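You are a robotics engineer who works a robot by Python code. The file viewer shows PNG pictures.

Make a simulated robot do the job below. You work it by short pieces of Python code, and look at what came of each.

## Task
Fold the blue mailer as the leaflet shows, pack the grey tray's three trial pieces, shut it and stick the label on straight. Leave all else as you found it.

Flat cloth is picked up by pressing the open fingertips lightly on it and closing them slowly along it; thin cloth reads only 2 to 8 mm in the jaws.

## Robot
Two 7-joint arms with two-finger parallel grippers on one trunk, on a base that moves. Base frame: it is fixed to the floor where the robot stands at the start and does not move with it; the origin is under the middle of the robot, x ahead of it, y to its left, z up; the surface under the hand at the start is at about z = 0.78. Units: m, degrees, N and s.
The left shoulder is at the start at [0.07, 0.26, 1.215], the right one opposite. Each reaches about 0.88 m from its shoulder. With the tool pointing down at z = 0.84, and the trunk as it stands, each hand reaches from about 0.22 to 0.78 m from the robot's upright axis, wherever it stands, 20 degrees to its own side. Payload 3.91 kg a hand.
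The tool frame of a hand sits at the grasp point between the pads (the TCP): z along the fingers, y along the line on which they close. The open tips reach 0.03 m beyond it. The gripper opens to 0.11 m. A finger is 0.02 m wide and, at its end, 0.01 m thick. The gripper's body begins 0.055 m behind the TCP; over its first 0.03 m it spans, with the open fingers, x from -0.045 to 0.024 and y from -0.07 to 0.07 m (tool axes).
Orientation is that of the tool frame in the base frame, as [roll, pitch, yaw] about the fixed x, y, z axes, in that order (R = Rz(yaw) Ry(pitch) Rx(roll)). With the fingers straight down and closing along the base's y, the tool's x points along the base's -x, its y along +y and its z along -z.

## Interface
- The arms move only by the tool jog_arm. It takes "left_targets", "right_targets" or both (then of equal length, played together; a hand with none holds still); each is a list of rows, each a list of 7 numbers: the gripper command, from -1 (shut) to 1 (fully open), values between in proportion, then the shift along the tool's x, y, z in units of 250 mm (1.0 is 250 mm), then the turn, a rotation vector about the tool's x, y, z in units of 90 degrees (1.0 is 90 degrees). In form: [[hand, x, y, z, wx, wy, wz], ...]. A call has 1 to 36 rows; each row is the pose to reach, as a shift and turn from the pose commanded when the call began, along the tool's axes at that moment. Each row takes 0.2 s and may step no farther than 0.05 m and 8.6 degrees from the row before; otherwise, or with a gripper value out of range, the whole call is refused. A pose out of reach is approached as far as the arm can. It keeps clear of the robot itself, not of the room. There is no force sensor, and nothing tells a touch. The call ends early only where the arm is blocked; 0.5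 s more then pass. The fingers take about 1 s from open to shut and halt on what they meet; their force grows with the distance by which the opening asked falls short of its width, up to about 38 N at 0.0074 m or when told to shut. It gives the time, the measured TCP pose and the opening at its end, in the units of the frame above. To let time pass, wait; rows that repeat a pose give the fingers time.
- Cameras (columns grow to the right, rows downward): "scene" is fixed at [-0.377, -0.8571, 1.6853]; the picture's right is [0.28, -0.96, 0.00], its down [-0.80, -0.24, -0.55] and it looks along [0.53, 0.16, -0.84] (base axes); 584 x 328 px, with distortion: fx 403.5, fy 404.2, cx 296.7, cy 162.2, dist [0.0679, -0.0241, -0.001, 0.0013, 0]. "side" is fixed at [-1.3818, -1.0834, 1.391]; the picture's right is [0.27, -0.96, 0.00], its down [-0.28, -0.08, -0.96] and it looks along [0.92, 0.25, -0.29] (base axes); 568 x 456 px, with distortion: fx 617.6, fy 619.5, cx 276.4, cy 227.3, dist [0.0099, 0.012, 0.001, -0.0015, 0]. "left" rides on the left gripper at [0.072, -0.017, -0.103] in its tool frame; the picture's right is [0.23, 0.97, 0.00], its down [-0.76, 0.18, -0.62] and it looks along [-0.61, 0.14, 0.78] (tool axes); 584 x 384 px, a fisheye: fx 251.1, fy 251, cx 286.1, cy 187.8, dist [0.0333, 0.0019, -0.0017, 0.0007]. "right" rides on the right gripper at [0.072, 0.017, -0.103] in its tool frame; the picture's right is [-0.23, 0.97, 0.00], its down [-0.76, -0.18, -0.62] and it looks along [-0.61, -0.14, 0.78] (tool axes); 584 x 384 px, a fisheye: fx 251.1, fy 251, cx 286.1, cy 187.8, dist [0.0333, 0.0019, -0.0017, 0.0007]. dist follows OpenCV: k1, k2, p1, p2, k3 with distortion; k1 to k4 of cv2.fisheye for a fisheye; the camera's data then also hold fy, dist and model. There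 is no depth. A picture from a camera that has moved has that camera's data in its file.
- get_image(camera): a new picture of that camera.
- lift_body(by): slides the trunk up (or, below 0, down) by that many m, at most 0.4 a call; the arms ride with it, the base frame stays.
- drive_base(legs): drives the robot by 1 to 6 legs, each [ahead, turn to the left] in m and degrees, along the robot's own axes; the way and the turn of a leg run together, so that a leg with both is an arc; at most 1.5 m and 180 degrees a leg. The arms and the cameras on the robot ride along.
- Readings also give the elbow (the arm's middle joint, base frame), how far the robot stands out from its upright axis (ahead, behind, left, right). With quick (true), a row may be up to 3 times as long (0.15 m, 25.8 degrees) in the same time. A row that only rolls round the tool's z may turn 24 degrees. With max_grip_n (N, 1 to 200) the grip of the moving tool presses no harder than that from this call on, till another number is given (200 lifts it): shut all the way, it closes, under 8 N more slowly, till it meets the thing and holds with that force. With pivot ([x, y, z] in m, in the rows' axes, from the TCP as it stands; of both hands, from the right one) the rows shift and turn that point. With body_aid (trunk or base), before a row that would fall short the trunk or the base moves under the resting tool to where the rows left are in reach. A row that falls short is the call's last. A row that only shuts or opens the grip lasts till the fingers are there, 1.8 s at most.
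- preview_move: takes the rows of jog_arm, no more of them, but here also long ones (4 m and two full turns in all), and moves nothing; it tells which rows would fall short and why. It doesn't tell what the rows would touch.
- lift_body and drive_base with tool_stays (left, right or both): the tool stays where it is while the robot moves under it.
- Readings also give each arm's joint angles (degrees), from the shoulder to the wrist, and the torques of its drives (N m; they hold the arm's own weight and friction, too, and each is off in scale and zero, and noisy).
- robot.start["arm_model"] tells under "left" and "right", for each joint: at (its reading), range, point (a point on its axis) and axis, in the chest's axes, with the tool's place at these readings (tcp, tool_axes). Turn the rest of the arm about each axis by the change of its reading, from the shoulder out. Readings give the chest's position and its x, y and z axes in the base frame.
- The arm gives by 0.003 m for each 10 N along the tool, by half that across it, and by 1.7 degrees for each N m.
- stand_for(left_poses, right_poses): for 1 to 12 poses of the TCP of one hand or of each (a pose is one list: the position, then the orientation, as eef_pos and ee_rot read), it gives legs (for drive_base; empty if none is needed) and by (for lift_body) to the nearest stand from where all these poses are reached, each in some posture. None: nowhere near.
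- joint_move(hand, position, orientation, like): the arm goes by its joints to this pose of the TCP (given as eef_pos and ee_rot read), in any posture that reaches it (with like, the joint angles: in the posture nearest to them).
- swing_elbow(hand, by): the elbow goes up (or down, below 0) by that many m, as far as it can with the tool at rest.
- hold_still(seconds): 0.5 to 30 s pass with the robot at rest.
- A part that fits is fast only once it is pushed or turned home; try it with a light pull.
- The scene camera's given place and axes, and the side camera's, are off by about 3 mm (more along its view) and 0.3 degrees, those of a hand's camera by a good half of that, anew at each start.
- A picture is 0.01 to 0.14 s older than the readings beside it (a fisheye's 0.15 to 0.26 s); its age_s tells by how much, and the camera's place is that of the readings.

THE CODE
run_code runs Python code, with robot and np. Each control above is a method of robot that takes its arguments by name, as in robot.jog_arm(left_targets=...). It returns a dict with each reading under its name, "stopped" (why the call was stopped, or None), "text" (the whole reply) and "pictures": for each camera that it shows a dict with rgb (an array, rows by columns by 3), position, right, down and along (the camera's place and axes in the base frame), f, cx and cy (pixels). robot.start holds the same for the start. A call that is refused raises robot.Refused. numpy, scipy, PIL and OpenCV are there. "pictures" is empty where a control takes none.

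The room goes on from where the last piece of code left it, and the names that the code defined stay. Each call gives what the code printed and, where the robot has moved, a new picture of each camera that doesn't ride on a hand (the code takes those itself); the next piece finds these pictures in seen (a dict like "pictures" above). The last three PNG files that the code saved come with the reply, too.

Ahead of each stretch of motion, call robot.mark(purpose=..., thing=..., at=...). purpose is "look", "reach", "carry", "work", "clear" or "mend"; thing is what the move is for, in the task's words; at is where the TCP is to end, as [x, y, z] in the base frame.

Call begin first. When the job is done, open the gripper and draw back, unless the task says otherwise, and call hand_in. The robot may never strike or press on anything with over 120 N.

Request:
begin()

```text
The code runs in /workdir/runs/start0.
time_s: 0.0
left_eef_pos: [0.4576, -0.0104, 1.021]
left_ee_rot: [-179.9, -0.1, -180.0]
left_width: 0.1099
left_joint angles: [121.9, -5.2, -119.7, 102.0, -51.8, 24.7, -162.7]
left_joint torques: [20.04, 5.27, 5.93, -3.1, 0.03, -0.01, -0.05]
left_elbow: [0.3962, 0.2001, 1.3976]
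right_eef_pos: [0.3616, -0.5191, 0.9845]
right_ee_rot: [180.0, 0.0, -180.0]
right_width: 0.1099
right_joint angles: [-25.0, 112.4, 10.8, 120.3, -66.2, 9.7, 129.4]
right_joint torques: [9.9, 16.84, 8.41, -1.89, 0.31, -0.2, -0.16]
right_elbow: [0.1622, -0.6097, 1.339]
trunk travel left (down, up): [-0.725, 0.215]
robot x, y, heading: [-0.0027, -0.0016, 0.0]
stands out: [0.506, 0.284, 0.323, 0.689]
chest position: [0.0014, -0.0003, 1.2148]
chest axes: [[1.0, 0.0, -0.0001], [0.0, 1.0, 0.0003], [0.0001, -0.0003, 1.0]]
at 0 s; pictures: scene, side
```

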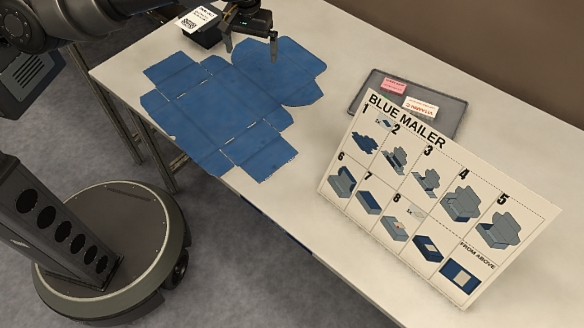

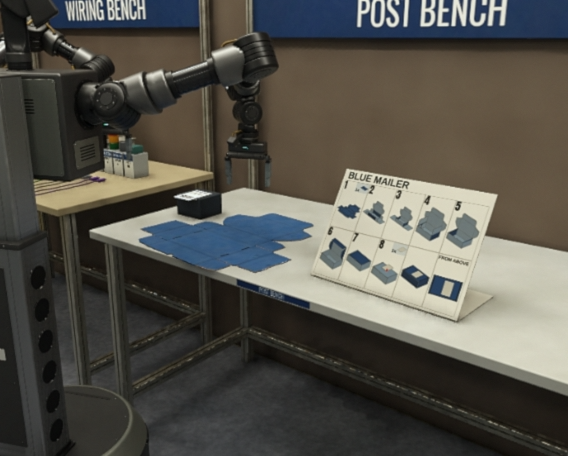

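```python
import numpy as np, cv2, os, json
from PIL import Image
print(os.getcwd())
print(robot.start.keys())
print(robot.start['text'] if 'text' in robot.start else '')
print(json.dumps(robot.start['arm_model'],default=lambda o:o.tolist()))
P={}
for c in ['scene','side','left','right']:
    r=robot.get_image(camera=c)
    P[c]=r['pictures'][c]
    print(c,{k:(v if k!='rgb' else v.shape) for k,v in P[c].items()})
def save(rgb,name,s=1,box=None):
    im=Image.fromarray(np.asarray(rgb,np.uint8))
    if box: im=im.crop(box)
    if s!=1: im=im.resize((int(im.width*s),int(im.height*s)),Image.BICUBIC)
    im.save(name)
save(P['scene']['rgb'],'a.png',3)
save(P['left']['rgb'],'b.png',2.5)
save(P['right']['rgb'],'c.png',2.5)
```

```text
/workdir/runs/start0
dict_keys(['stopped', 'text', 'time_s', 'left_eef_pos', 'left_ee_rot', 'left_width', 'left_joint angles', 'left_joint torques', 'left_elbow', 'right_eef_pos', 'right_ee_rot', 'right_width', 'right_joint angles', 'right_joint torques', 'right_elbow', 'trunk travel left (down, up)', 'robot x, y, heading', 'stands out', 'chest position', 'chest axes', 'pictures', 'arm_model'])
time_s: 0.0
left_eef_pos: [0.4576, -0.0104, 1.021]
left_ee_rot: [-179.9, -0.1, -180.0]
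left_width: 0.1099
left_joint angles: [121.9, -5.2, -119.7, 102.0, -51.8, 24.7, -162.7]
left_joint torques: [20.04, 5.27, 5.93, -3.1, 0.03, -0.01, -0.05]
left_elbow: [0.3962, 0.2001, 1.3976]
right_eef_pos: [0.3616, -0.5191, 0.9845]
right_ee_rot: [180.0, 0.0, -180.0]
right_width: 0.1099
right_joint angles: [-25.0, 112.4, 10.8, 120.3, -66.2, 9.7, 129.4]
right_joint torques: [9.9, 16.84, 8.41, -1.89, 0.31, -0.2, -0.16]
right_elbow: [0.1622, -0.6097, 1.339]
trunk travel left (down, up): [-0.725, 0.215]
robot x, y, heading: [-0.0027, -0.0016, 0.0]
stands out: [0.506, 0.284, 0.323, 0.689]
chest position: [0.0014, -0.0003, 1.2148]
chest axes: [[1.0, 0.0, -0.0001], [0.0, 1.0, 0.0003], [0.0001, -0.0003, 1.0]]
{"left": {"at": [121.88, -5.23, -119.72, 102.04, -51.79, 24.71, -162.72], "range": [[-66.0, 170.0], [-23.0, 147.0], [-147.0, 147.0], [2.0, 144.0], [-84.0, 84.0], [-115.0, 115.0], [-172.0, 172.0]], "point": [[0.0698, 0.1881, 0.0], [0.0698, 0.2605, 0.0], [0.1658, 0.2501, 0.0597], [0.3958, 0.1992, 0.1847], [0.426, -0.0011, 0.0672], [0.4569, -0.0107, -0.0032], [0.4569, -0.0107, -0.0582]], "axis": [[0.0, -1.0, 0.0003], [-0.5282, 0.0002, 0.8491], [-0.8456, 0.091, -0.526], [0.4971, 0.4935, -0.7137], [-0.8676, 0.2695, -0.418], [0.2966, 0.955, 0.0002], [0.0, -0.0002, 1.0]], "slides": [false, false, false, false, false, false, false], "tcp": [0.4569, -0.0106, -0.1932], "tool_axes": [[-1.0, -0.0005, 0.0], [-0.0005, 1.0, 0.0002], [0.0, 0.0002, -1.0]]}, "right": {"at": [-25.0, 112.44, 10.77, 120.34, -66.2, 9.66, 129.43], "range": [[-66.0, 170.0], [-23.0, 147.0], [-147.0, 147.0], [2.0, 144.0], [-84.0, 84.0], [-115.0, 115.0], [-172.0, 172.0]], "point": [[0.0698, -0.1875, 0.0001], [0.0698, -0.2598, 0.0002], [0.0881, -0.3647, 0.0395], [0.1607, -0.6073, 0.1232], [0.3542, -0.5083, 0.036], [0.3624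, -0.5184, -0.0404], [0.3624, -0.5184, -0.0954]], "axis": [[0.0, -1.0, 0.0003], [-0.9064, 0.0001, 0.4224], [0.1612, -0.9242, 0.3462], [0.2142, 0.3752, 0.9018], [0.6258, -0.7616, 0.1682], [0.7726, 0.6349, -0.0002], [0.0002, -0.0004, -1.0]], "slides": [false, false, false, false, false, false, false], "tcp": [0.3625, -0.5185, -0.2304], "tool_axes": [[-1.0, 0.0004, -0.0002], [0.0004, 1.0, -0.0004], [0.0002, -0.0004, -1.0]]}}
scene {'position': array([-0.377 , -0.8571,  1.6853]), 'right': array([ 0.2848, -0.9586,  0.    ]), 'down': array([-0.8015, -0.2381, -0.5485]), 'along': array([ 0.5258,  0.1562, -0.8362]), 'f': 403.5, 'cx': 296.7, 'cy': 162.2, 'fy': 404.2, 'dist': array([ 0.0679, -0.0241, -0.001 ,  0.0013,  0.    ]), 'model': 'radial', 'age_s': 0.04, 'rgb': (328, 584, 3)}
side {'position': array([-1.3818, -1.0834,  1.391 ]), 'right': array([ 0.265 , -0.9642,  0.    ]), 'down': array([-0.2832, -0.0778, -0.9559]), 'along': array([ 0.9217,  0.2533, -0.2937]), 'f': 617.6, 'cx': 276.4, 'cy': 227.3, 'fy': 619.5, 'dist': array([ 0.0099,  0.012 ,  0.001 , -0.0015,  0.    ]), 'model': 'radial', 'age_s': 0.039, 'rgb': (456, 568, 3)}
left {'position': array([ 0.386 , -0.0295,  1.1258]), 'right': array([-2.276e-01,  9.737e-01,  6.000e-04]), 'down': array([0.7613, 0.1776, 0.6237]), 'along': array([ 0.6072,  0.1424, -0.7818]), 'f': 251.1, 'cx': 286.1, 'cy': 187.8, 'fy': 251.0, 'dist': array([ 0.0333,  0.0019, -0.0017,  0.0007]), 'model': 'fisheye', 'age_s': 0.22, 'rgb': (384, 584, 3)}
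right {'position': array([ 0.2904, -0.5024,  1.0867]), 'right': array([0.2289, 0.9735, 0.0024]), 'down': array([ 0.761 , -0.1804,  0.6232]), 'along': array([ 0.607 , -0.1408, -0.7821]), 'f': 251.1, 'cx': 286.1, 'cy': 187.8, 'fy': 251.0, 'dist': array([ 0.0333,  0.0019, -0.0017,  0.0007]), 'model': 'fisheye', 'age_s': 0.199, 'rgb': (384, 584, 3)}
at 0 s; pictures: a.png, b.png, c.png
```

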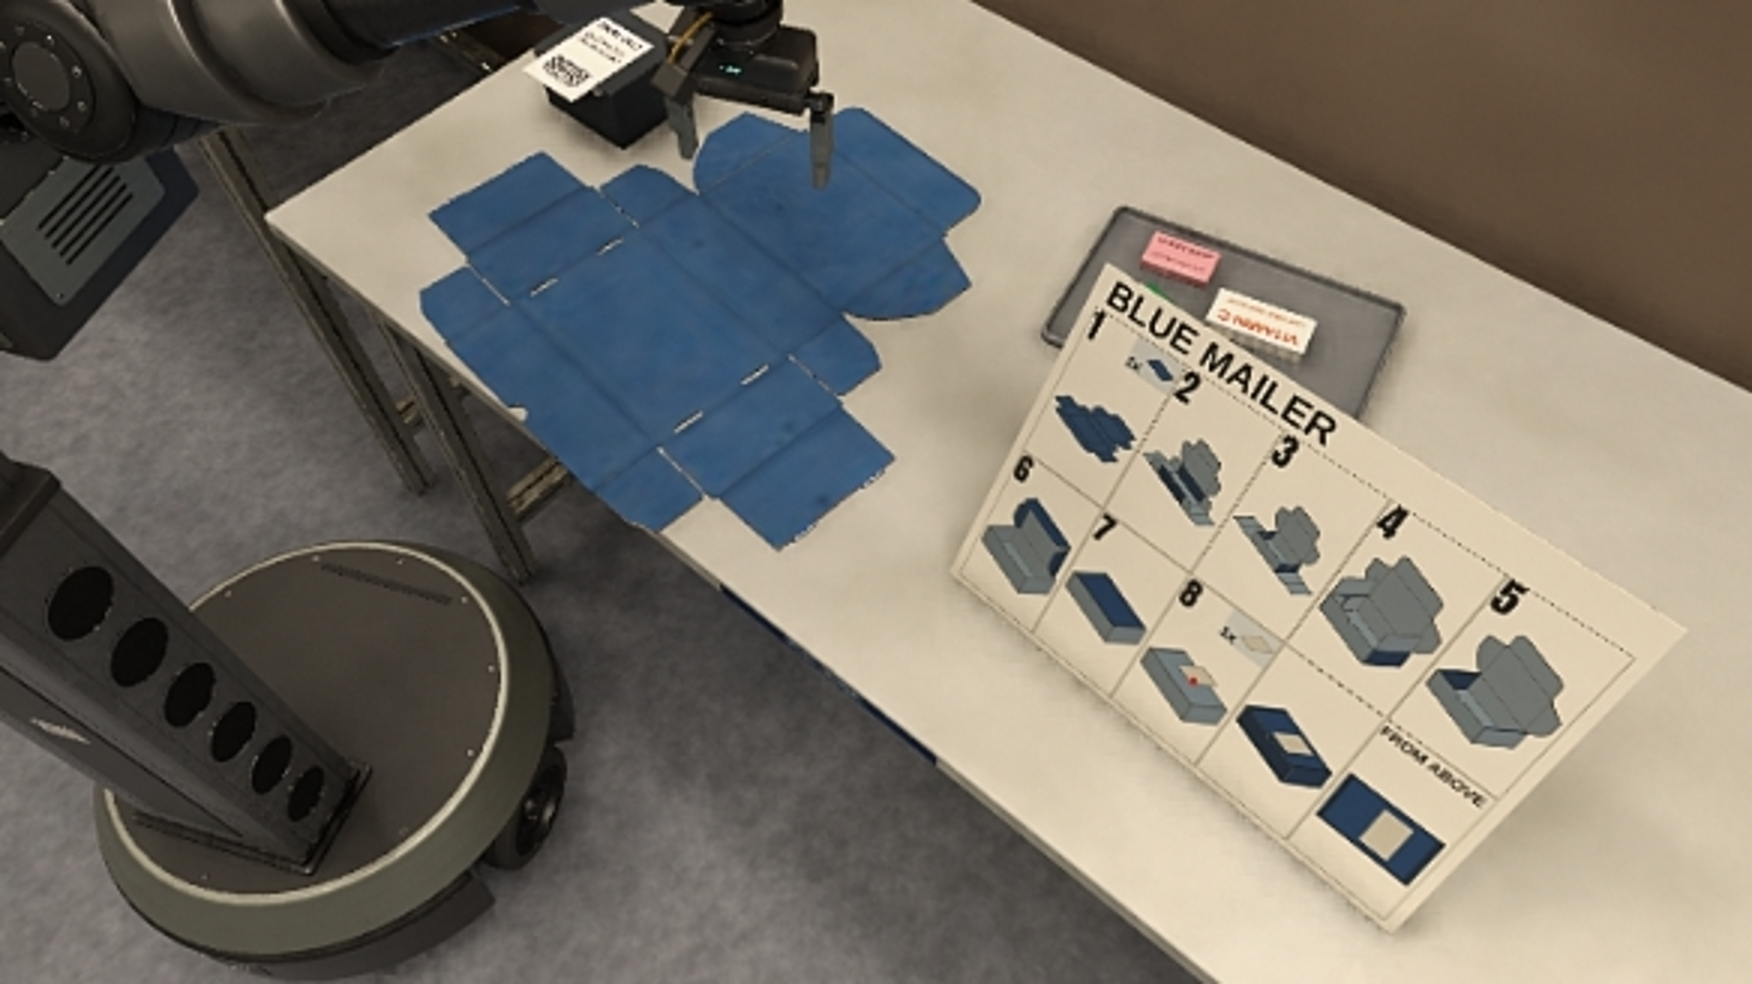

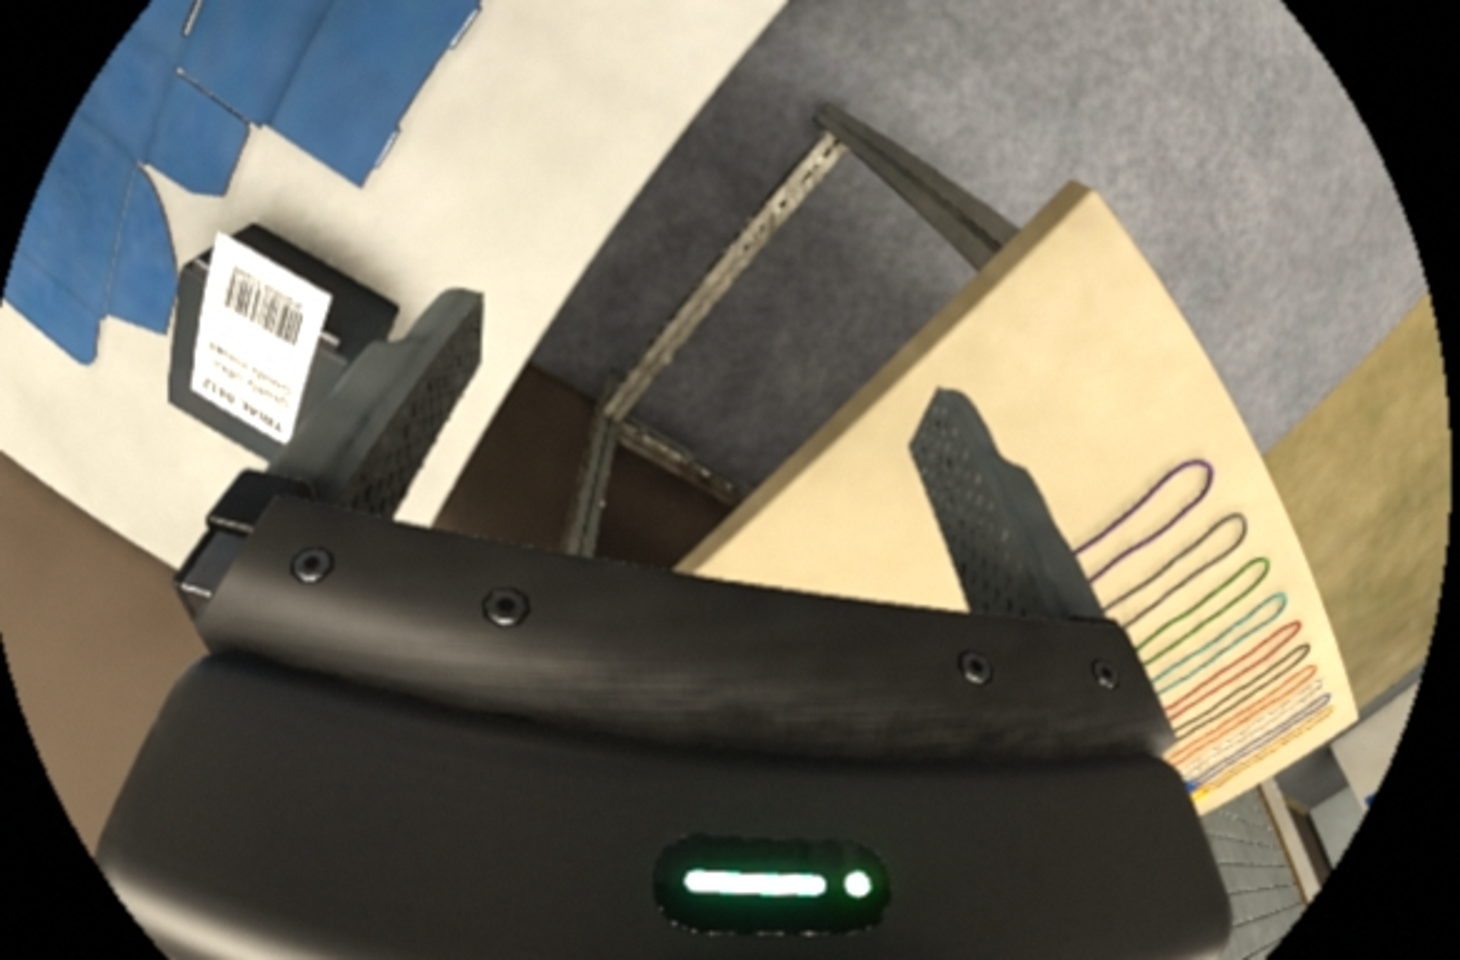

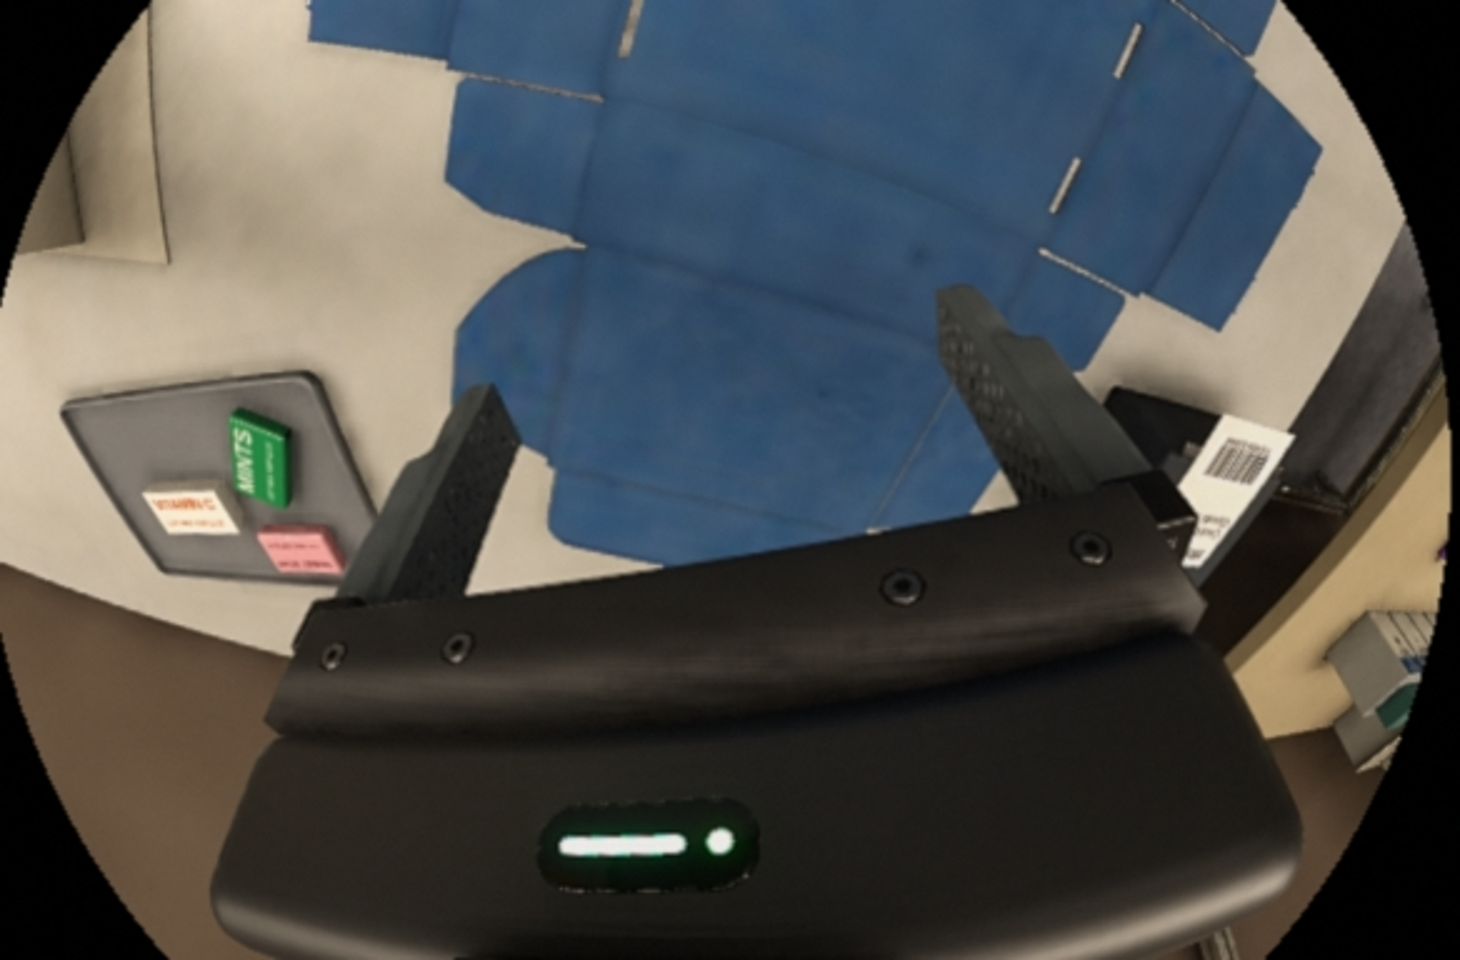

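```python
def avg(c,n=8):
    ims=[robot.get_image(camera=c)['pictures'][c] for i in range(n)]
    p=dict(ims[-1]); p['rgb']=np.mean([i['rgb'].astype(float) for i in ims],0)
    return p
P0={c:avg(c) for c in ['scene','side','left','right']}
def proj(p,X):
    X=np.asarray(X,float); sh=X.shape[:-1]; X=X.reshape(-1,3)
    Rm=np.array([p['right'],p['down'],p['along']])
    Q=(X-p['position'])@Rm.T
    d=p['dist']
    if p['model']=='fisheye':
        r=np.hypot(Q[:,0],Q[:,1]); th=np.arctan2(r,Q[:,2])
        td=th*(1+d[0]*th**2+d[1]*th**4+d[2]*th**6+d[3]*th**8)
        x=Q[:,0]/np.maximum(r,1e-9)*td; y=Q[:,1]/np.maximum(r,1e-9)*td
    else:
        a=Q[:,0]/Q[:,2]; b=Q[:,1]/Q[:,2]; r2=a*a+b*b
        k=1+d[0]*r2+d[1]*r2**2+d[4]*r2**3
        x=a*k+2*d[2]*a*b+d[3]*(r2+2*a*a); y=b*k+d[2]*(r2+2*b*b)+2*d[3]*a*b
    return np.stack([p['f']*x+p['cx'],p['fy']*y+p['cy']],-1).reshape(sh+(2,))
def ray(p,uv):
    K=np.array([[p['f'],0,p['cx']],[0,p['fy'],p['cy']],[0,0,1.]])
    u=np.array(uv,float).reshape(1,1,2)
    if p['model']=='fisheye':
        x=(uv[0]-p['cx'])/p['f']; y=(uv[1]-p['cy'])/p['fy']; td=np.hypot(x,y); th=td; d=p['dist']
        for i in range(30): th=td/(1+d[0]*th**2+d[1]*th**4+d[2]*th**6+d[3]*th**8)
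        v=np.array([x/td*np.sin(th),y/td*np.sin(th),np.cos(th)])
    else:
        n=cv2.undistortPoints(u,K,np.array(p['dist'],float)).ravel(); v=np.array([n[0],n[1],1.])
    Rm=np.array([p['right'],p['down'],p['along']])
    v=np.linalg.solve(Rm,v); return v/np.linalg.norm(v)
def onz(p,uv,z):
    v=ray(p,uv); return p['position']+v*(z-p['position'][2])/v[2]
def tri(obs):
    A=np.zeros((3,3)); b=np.zeros(3)
    for p,uv in obs:
        v=ray(p,uv); M=np.eye(3)-np.outer(v,v); A+=M; b+=M@p['position']
    X=np.linalg.solve(A,b)
    return X,[np.round(proj(p,X)-uv,1) for p,uv in obs]
def ortho(p,z,xr,yr,res=0.0005,grid=0.05):
    # picture: up = +x, left = +y
    xs=np.arange(xr[1],xr[0],-res); ys=np.arange(yr[1],yr[0],-res)
    X=np.stack([np.repeat(xs[:,None],len(ys),1),np.repeat(ys[None],len(xs),0),np.full((len(xs),len(ys)),z)],-1)
    uv=proj(p,X).astype(np.float32)
    im=cv2.remap(np.asarray(p['rgb'],np.float32),uv[...,0],uv[...,1],cv2.INTER_CUBIC)
    im=np.ascontiguousarray(np.clip(im,0,255).astype(np.uint8))
    if grid:
        for x in np.arange(np.ceil(xr[0]/grid)*grid,xr[1],grid):
            r=int(round((xr[1]-x)/res)); cv2.line(im,(0,r),(12,r),(255,0,0),1); cv2.putText(im,'%.2f'%x,(14,r+4),0,0.45,(255,0,0),1)
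            for y in np.arange(np.ceil(yr[0]/grid)*grid,yr[1],grid):
                c=int(round((yr[1]-y)/res)); cv2.drawMarker(im,(c,r),(255,60,0),0,5,1)
        for y in np.arange(np.ceil(yr[0]/grid)*grid,yr[1],grid):
            c=int(round((yr[1]-y)/res)); cv2.putText(im,'%.2f'%y,(c-20,14),0,0.45,(255,0,0),1)
    return im
src=np.float32([[1108,263],[1688,630],[1395,933],[950,575]])/3-0.33
dst=np.float32([[0,0],[1800,0],[1800,1100],[0,1100]])
H=cv2.getPerspectiveTransform(src,dst)
im=cv2.warpPerspective(P0['scene']['rgb'].astype(np.float32),H,(1800,1100),flags=cv2.INTER_LANCZOS4)
save(np.clip(im,0,255),'a.png')
save(np.clip(P0['side']['rgb'],0,255),'b.png',8,(300,160,510,330))
save(ortho(P0['scene'],0.78,(0.1,0.8),(-0.95,0.0),0.0006),'c.png')
```

```text
at 0 s; pictures: a.png, b.png, c.png
```

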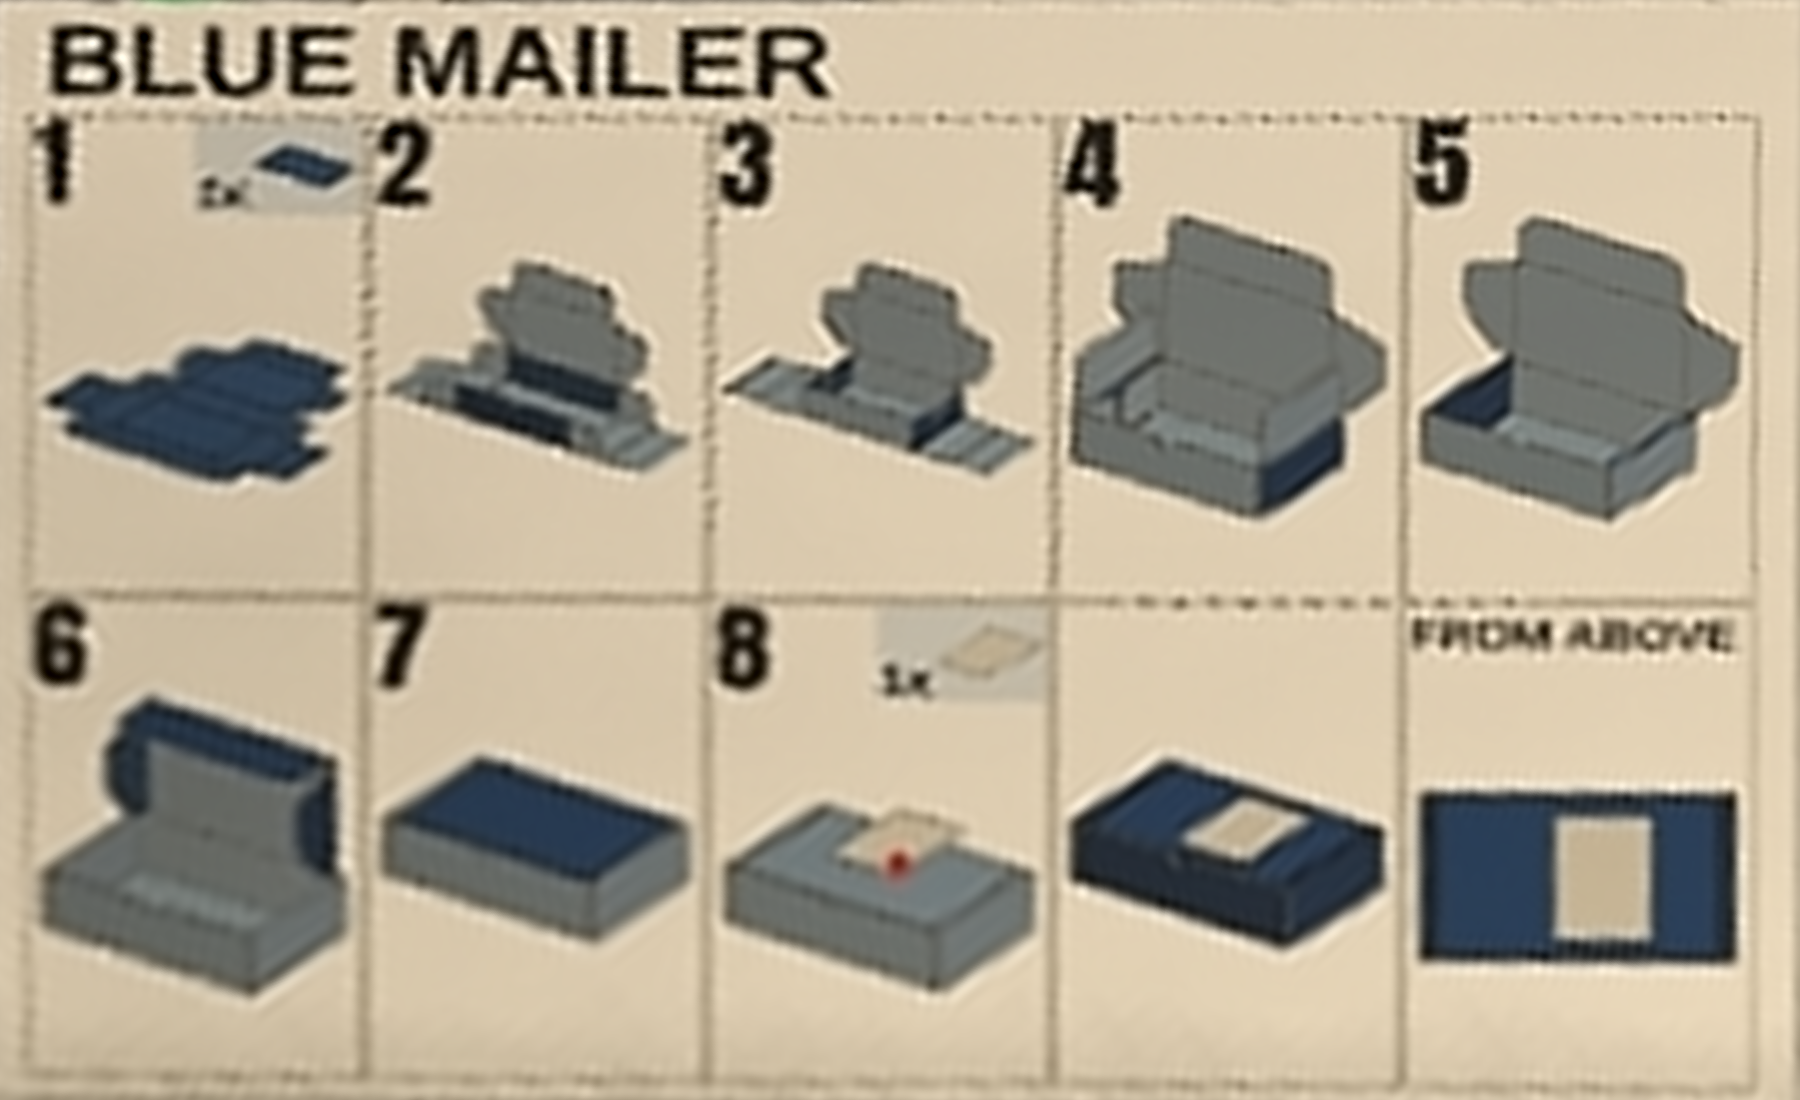

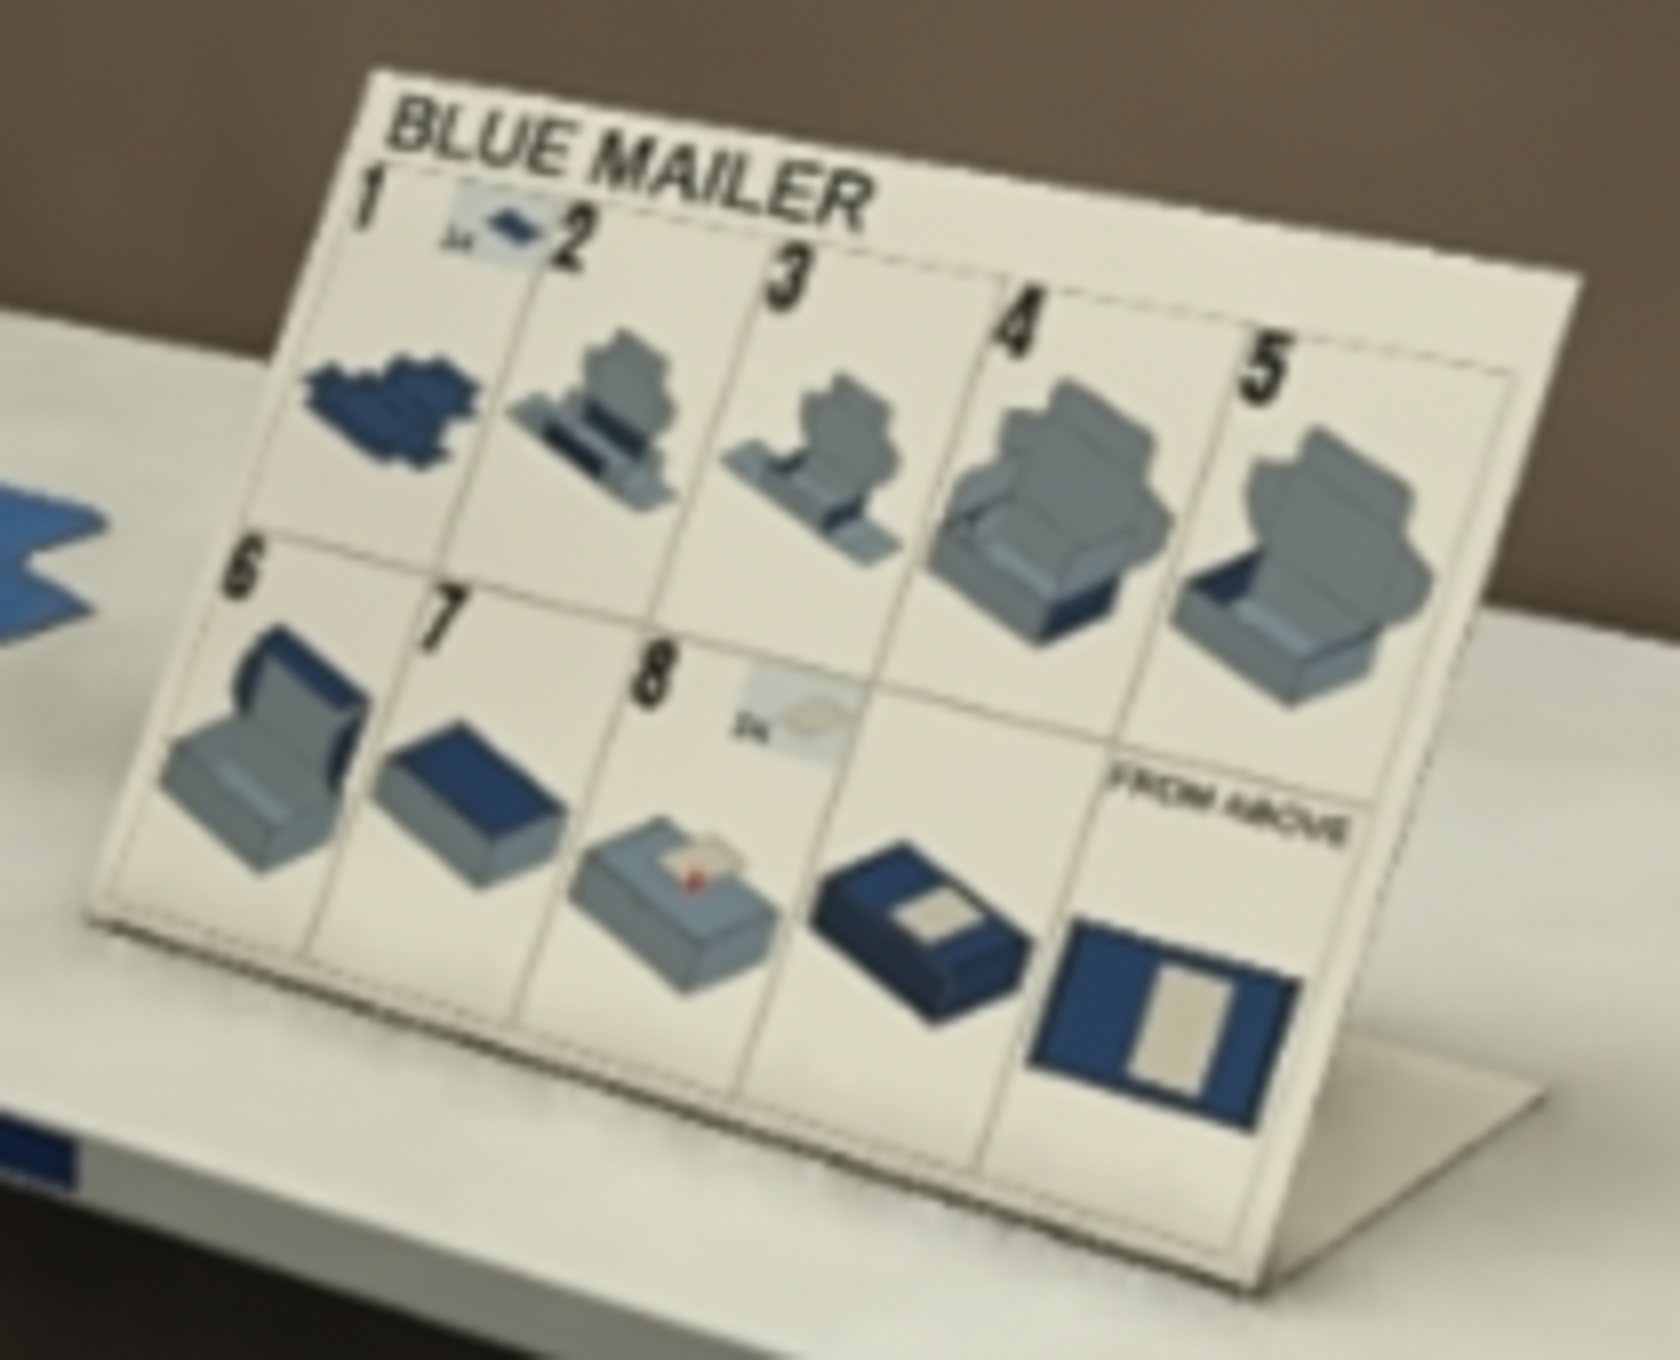

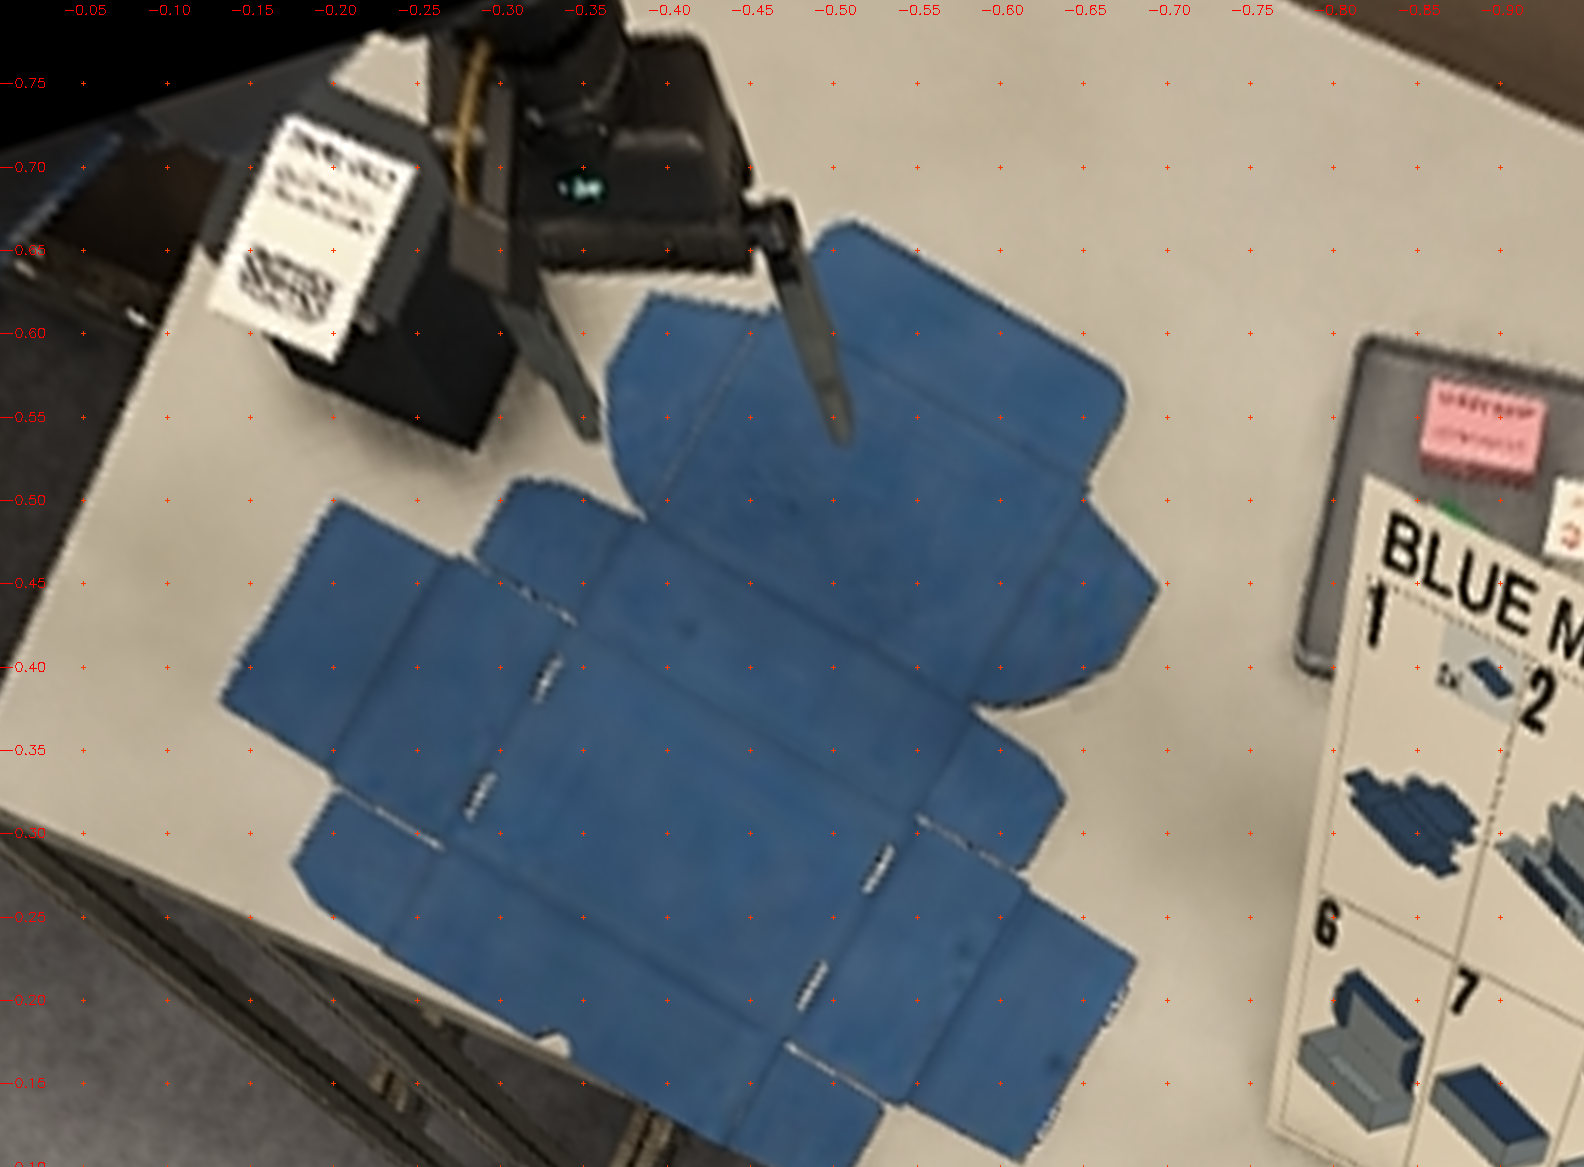

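```python
save(ortho(P0['right'],0.78,(0.05,0.8),(-1.0,-0.05),0.0006),'a.png')
save(ortho(P0['left'],0.78,(0.05,0.8),(-0.7,0.2),0.0006),'b.png')
save(np.clip(P0['side']['rgb'],0,255),'c.png',7,(80,170,330,320))
```

```text
at 0 s; pictures: a.png, b.png, c.png
```

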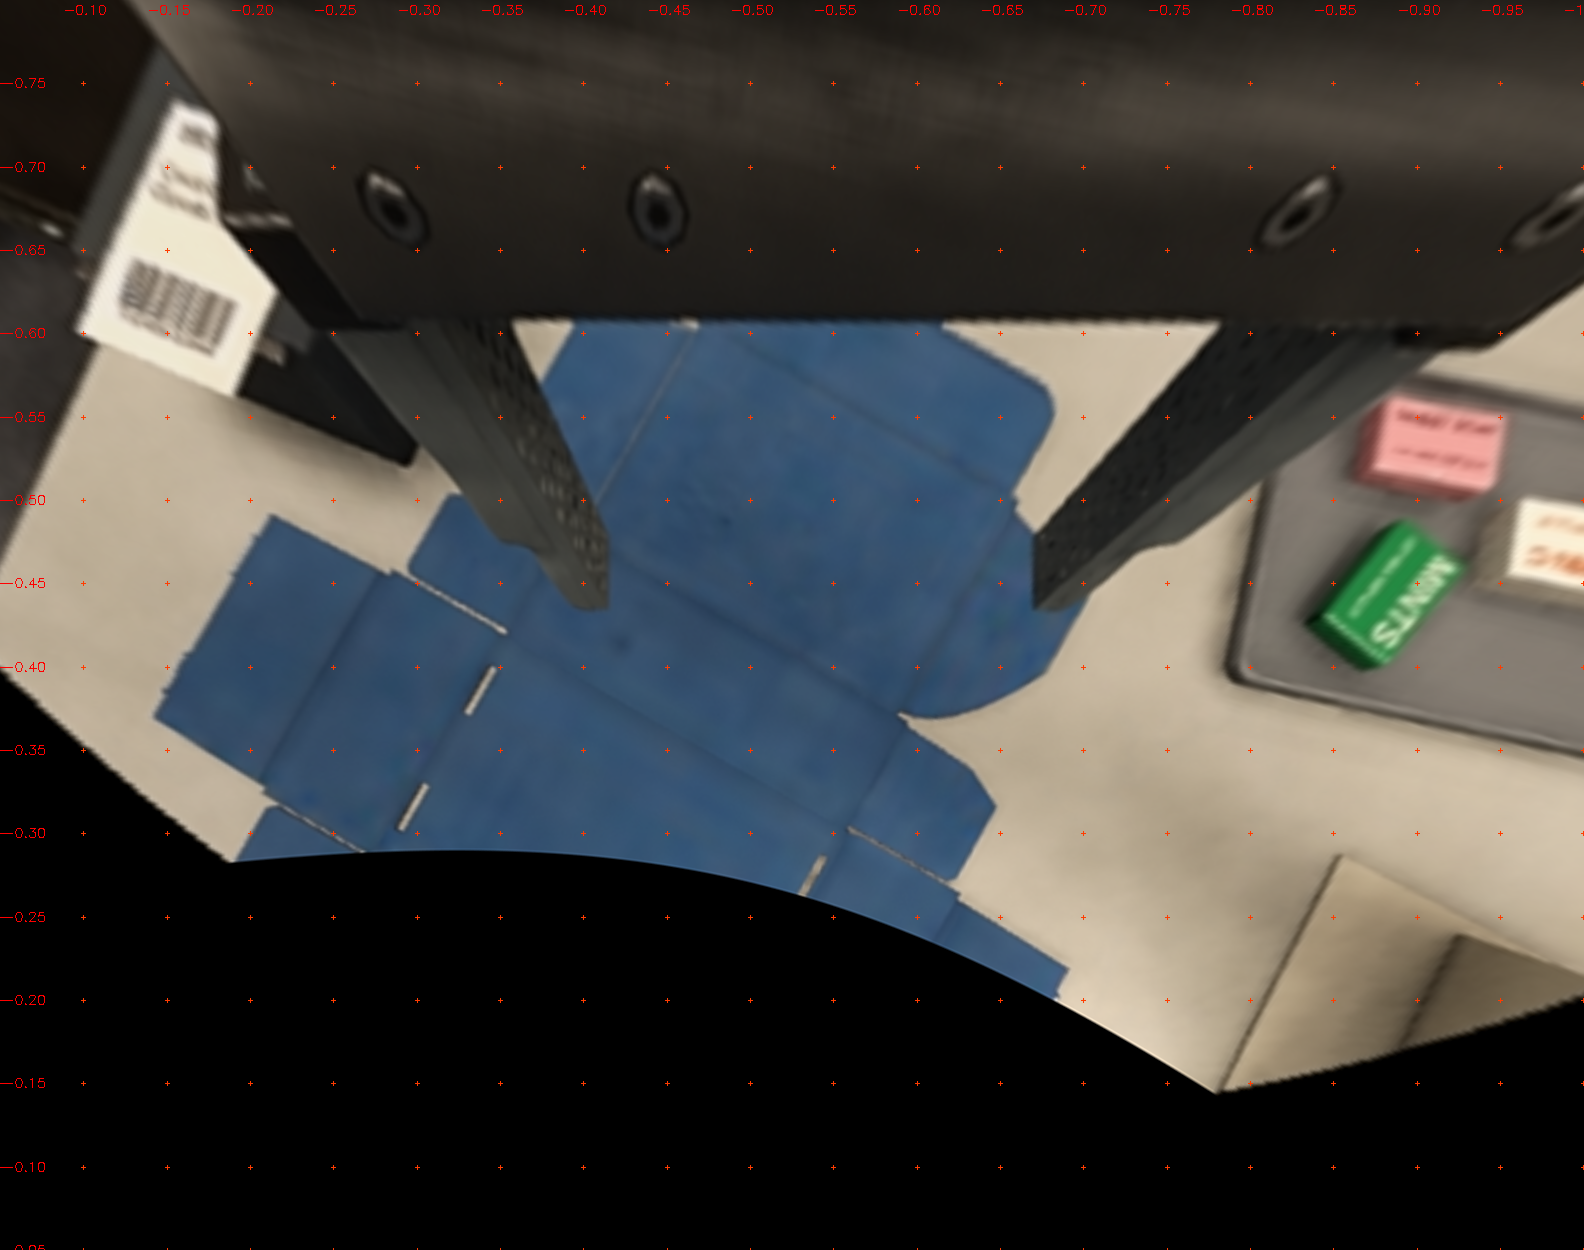

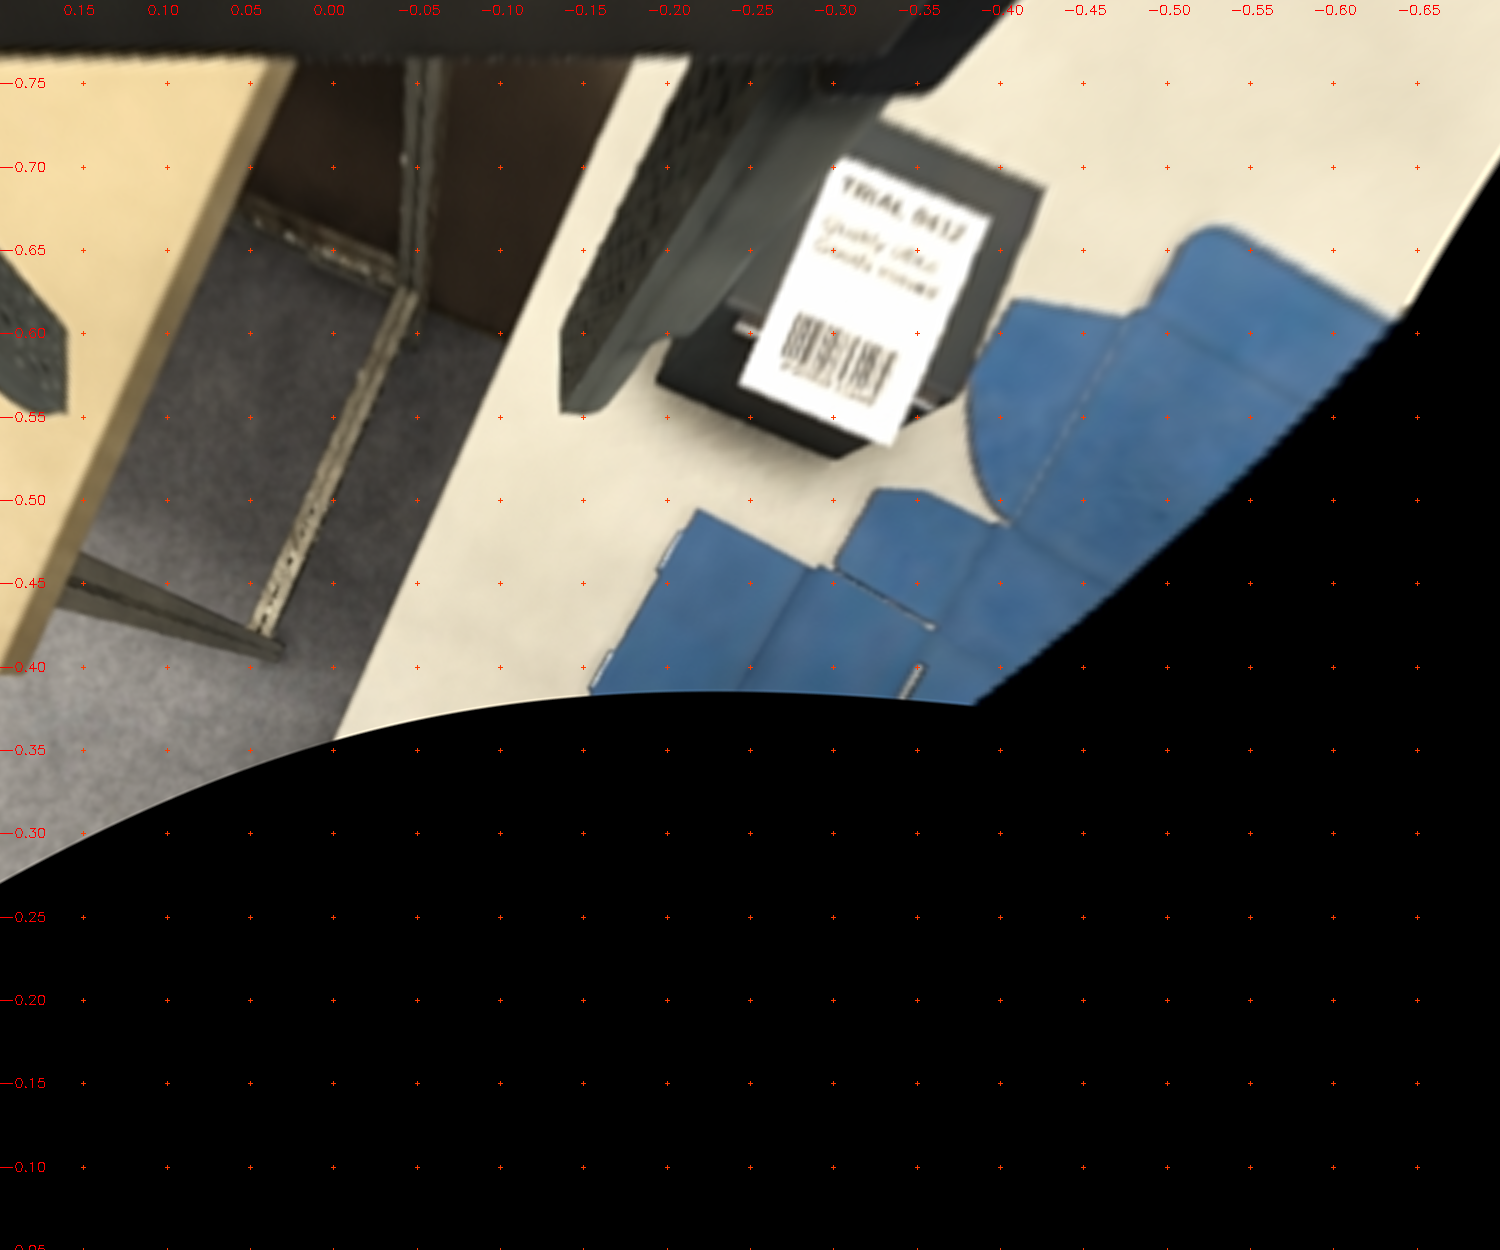

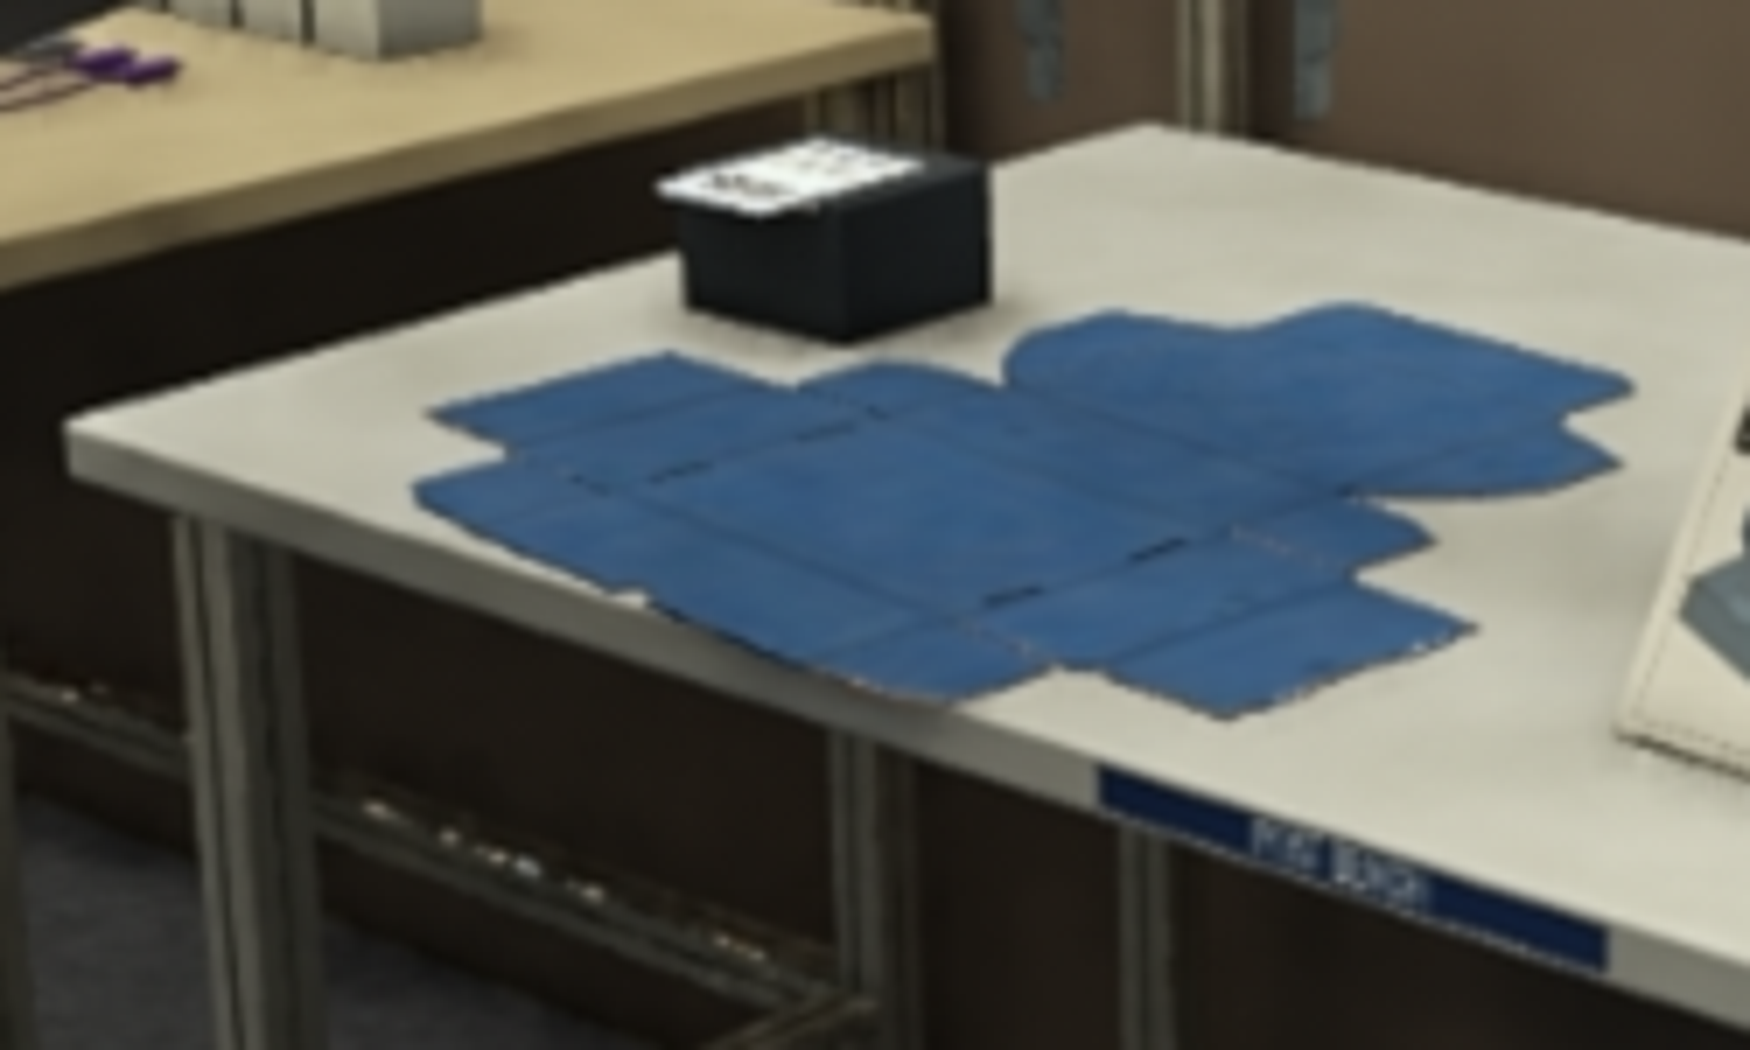

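```python
from scipy.spatial.transform import Rotation as Rot
def frame(x,y,a,z=0.78):
    T=np.eye(4); T[:3,:3]=Rot.from_euler('z',a,degrees=True).as_matrix(); T[:3,3]=[x,y,z]; return T
def tf(T,X): return np.asarray(X,float)@T[:3,:3].T+T[:3,3]
def itf(T,X): return (np.asarray(X,float)-T[:3,3])@T[:3,:3]
def orthoF(p,T,h,ur,vr,res=0.0004,grid=0.02,gain=None):
    xs=np.arange(ur[1],ur[0],-res); ys=np.arange(vr[1],vr[0],-res)
    X=np.stack([np.repeat(xs[:,None],len(ys),1),np.repeat(ys[None],len(xs),0),np.full((len(xs),len(ys)),h)],-1)
    uv=proj(p,tf(T,X)).astype(np.float32)
    im=cv2.remap(np.asarray(p['rgb'],np.float32),uv[...,0],uv[...,1],cv2.INTER_CUBIC)
    if gain: im=(im-gain[0])*gain[1]
    im=np.ascontiguousarray(np.clip(im,0,255).astype(np.uint8))
    if grid:
        for x in np.arange(np.ceil(ur[0]/grid)*grid,ur[1],grid):
            r=int(round((ur[1]-x)/res)); cv2.putText(im,'%d'%round(x*1000),(2,r+4),0,0.42,(255,0,0),1)
            for y in np.arange(np.ceil(vr[0]/grid)*grid,vr[1],grid):
                c=int(round((vr[1]-y)/res)); cv2.drawMarker(im,(c,r),(255,60,0),0,3,1)
        for y in np.arange(np.ceil(vr[0]/grid)*grid,vr[1],grid):
            c=int(round((vr[1]-y)/res)); cv2.putText(im,'%d'%round(y*1000),(c-14,12),0,0.4,(255,0,0),1)
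    return im
TB=frame(0.295,-0.417,-29.7,0.782)
save(orthoF(P0['scene'],TB,0.002,(-0.18,0.40),(-0.31,0.33),gain=(20,1.8)),'a.png')
save(orthoF(P0['right'],TB,0.002,(-0.12,0.40),(-0.31,0.33),gain=(20,1.8)),'b.png')
save(orthoF(P0['left'],TB,0.002,(-0.05,0.40),(-0.0,0.40),0.0003,gain=(20,1.2)),'c.png')
```

```text
at 0 s; pictures: a.png, b.png, c.png
```

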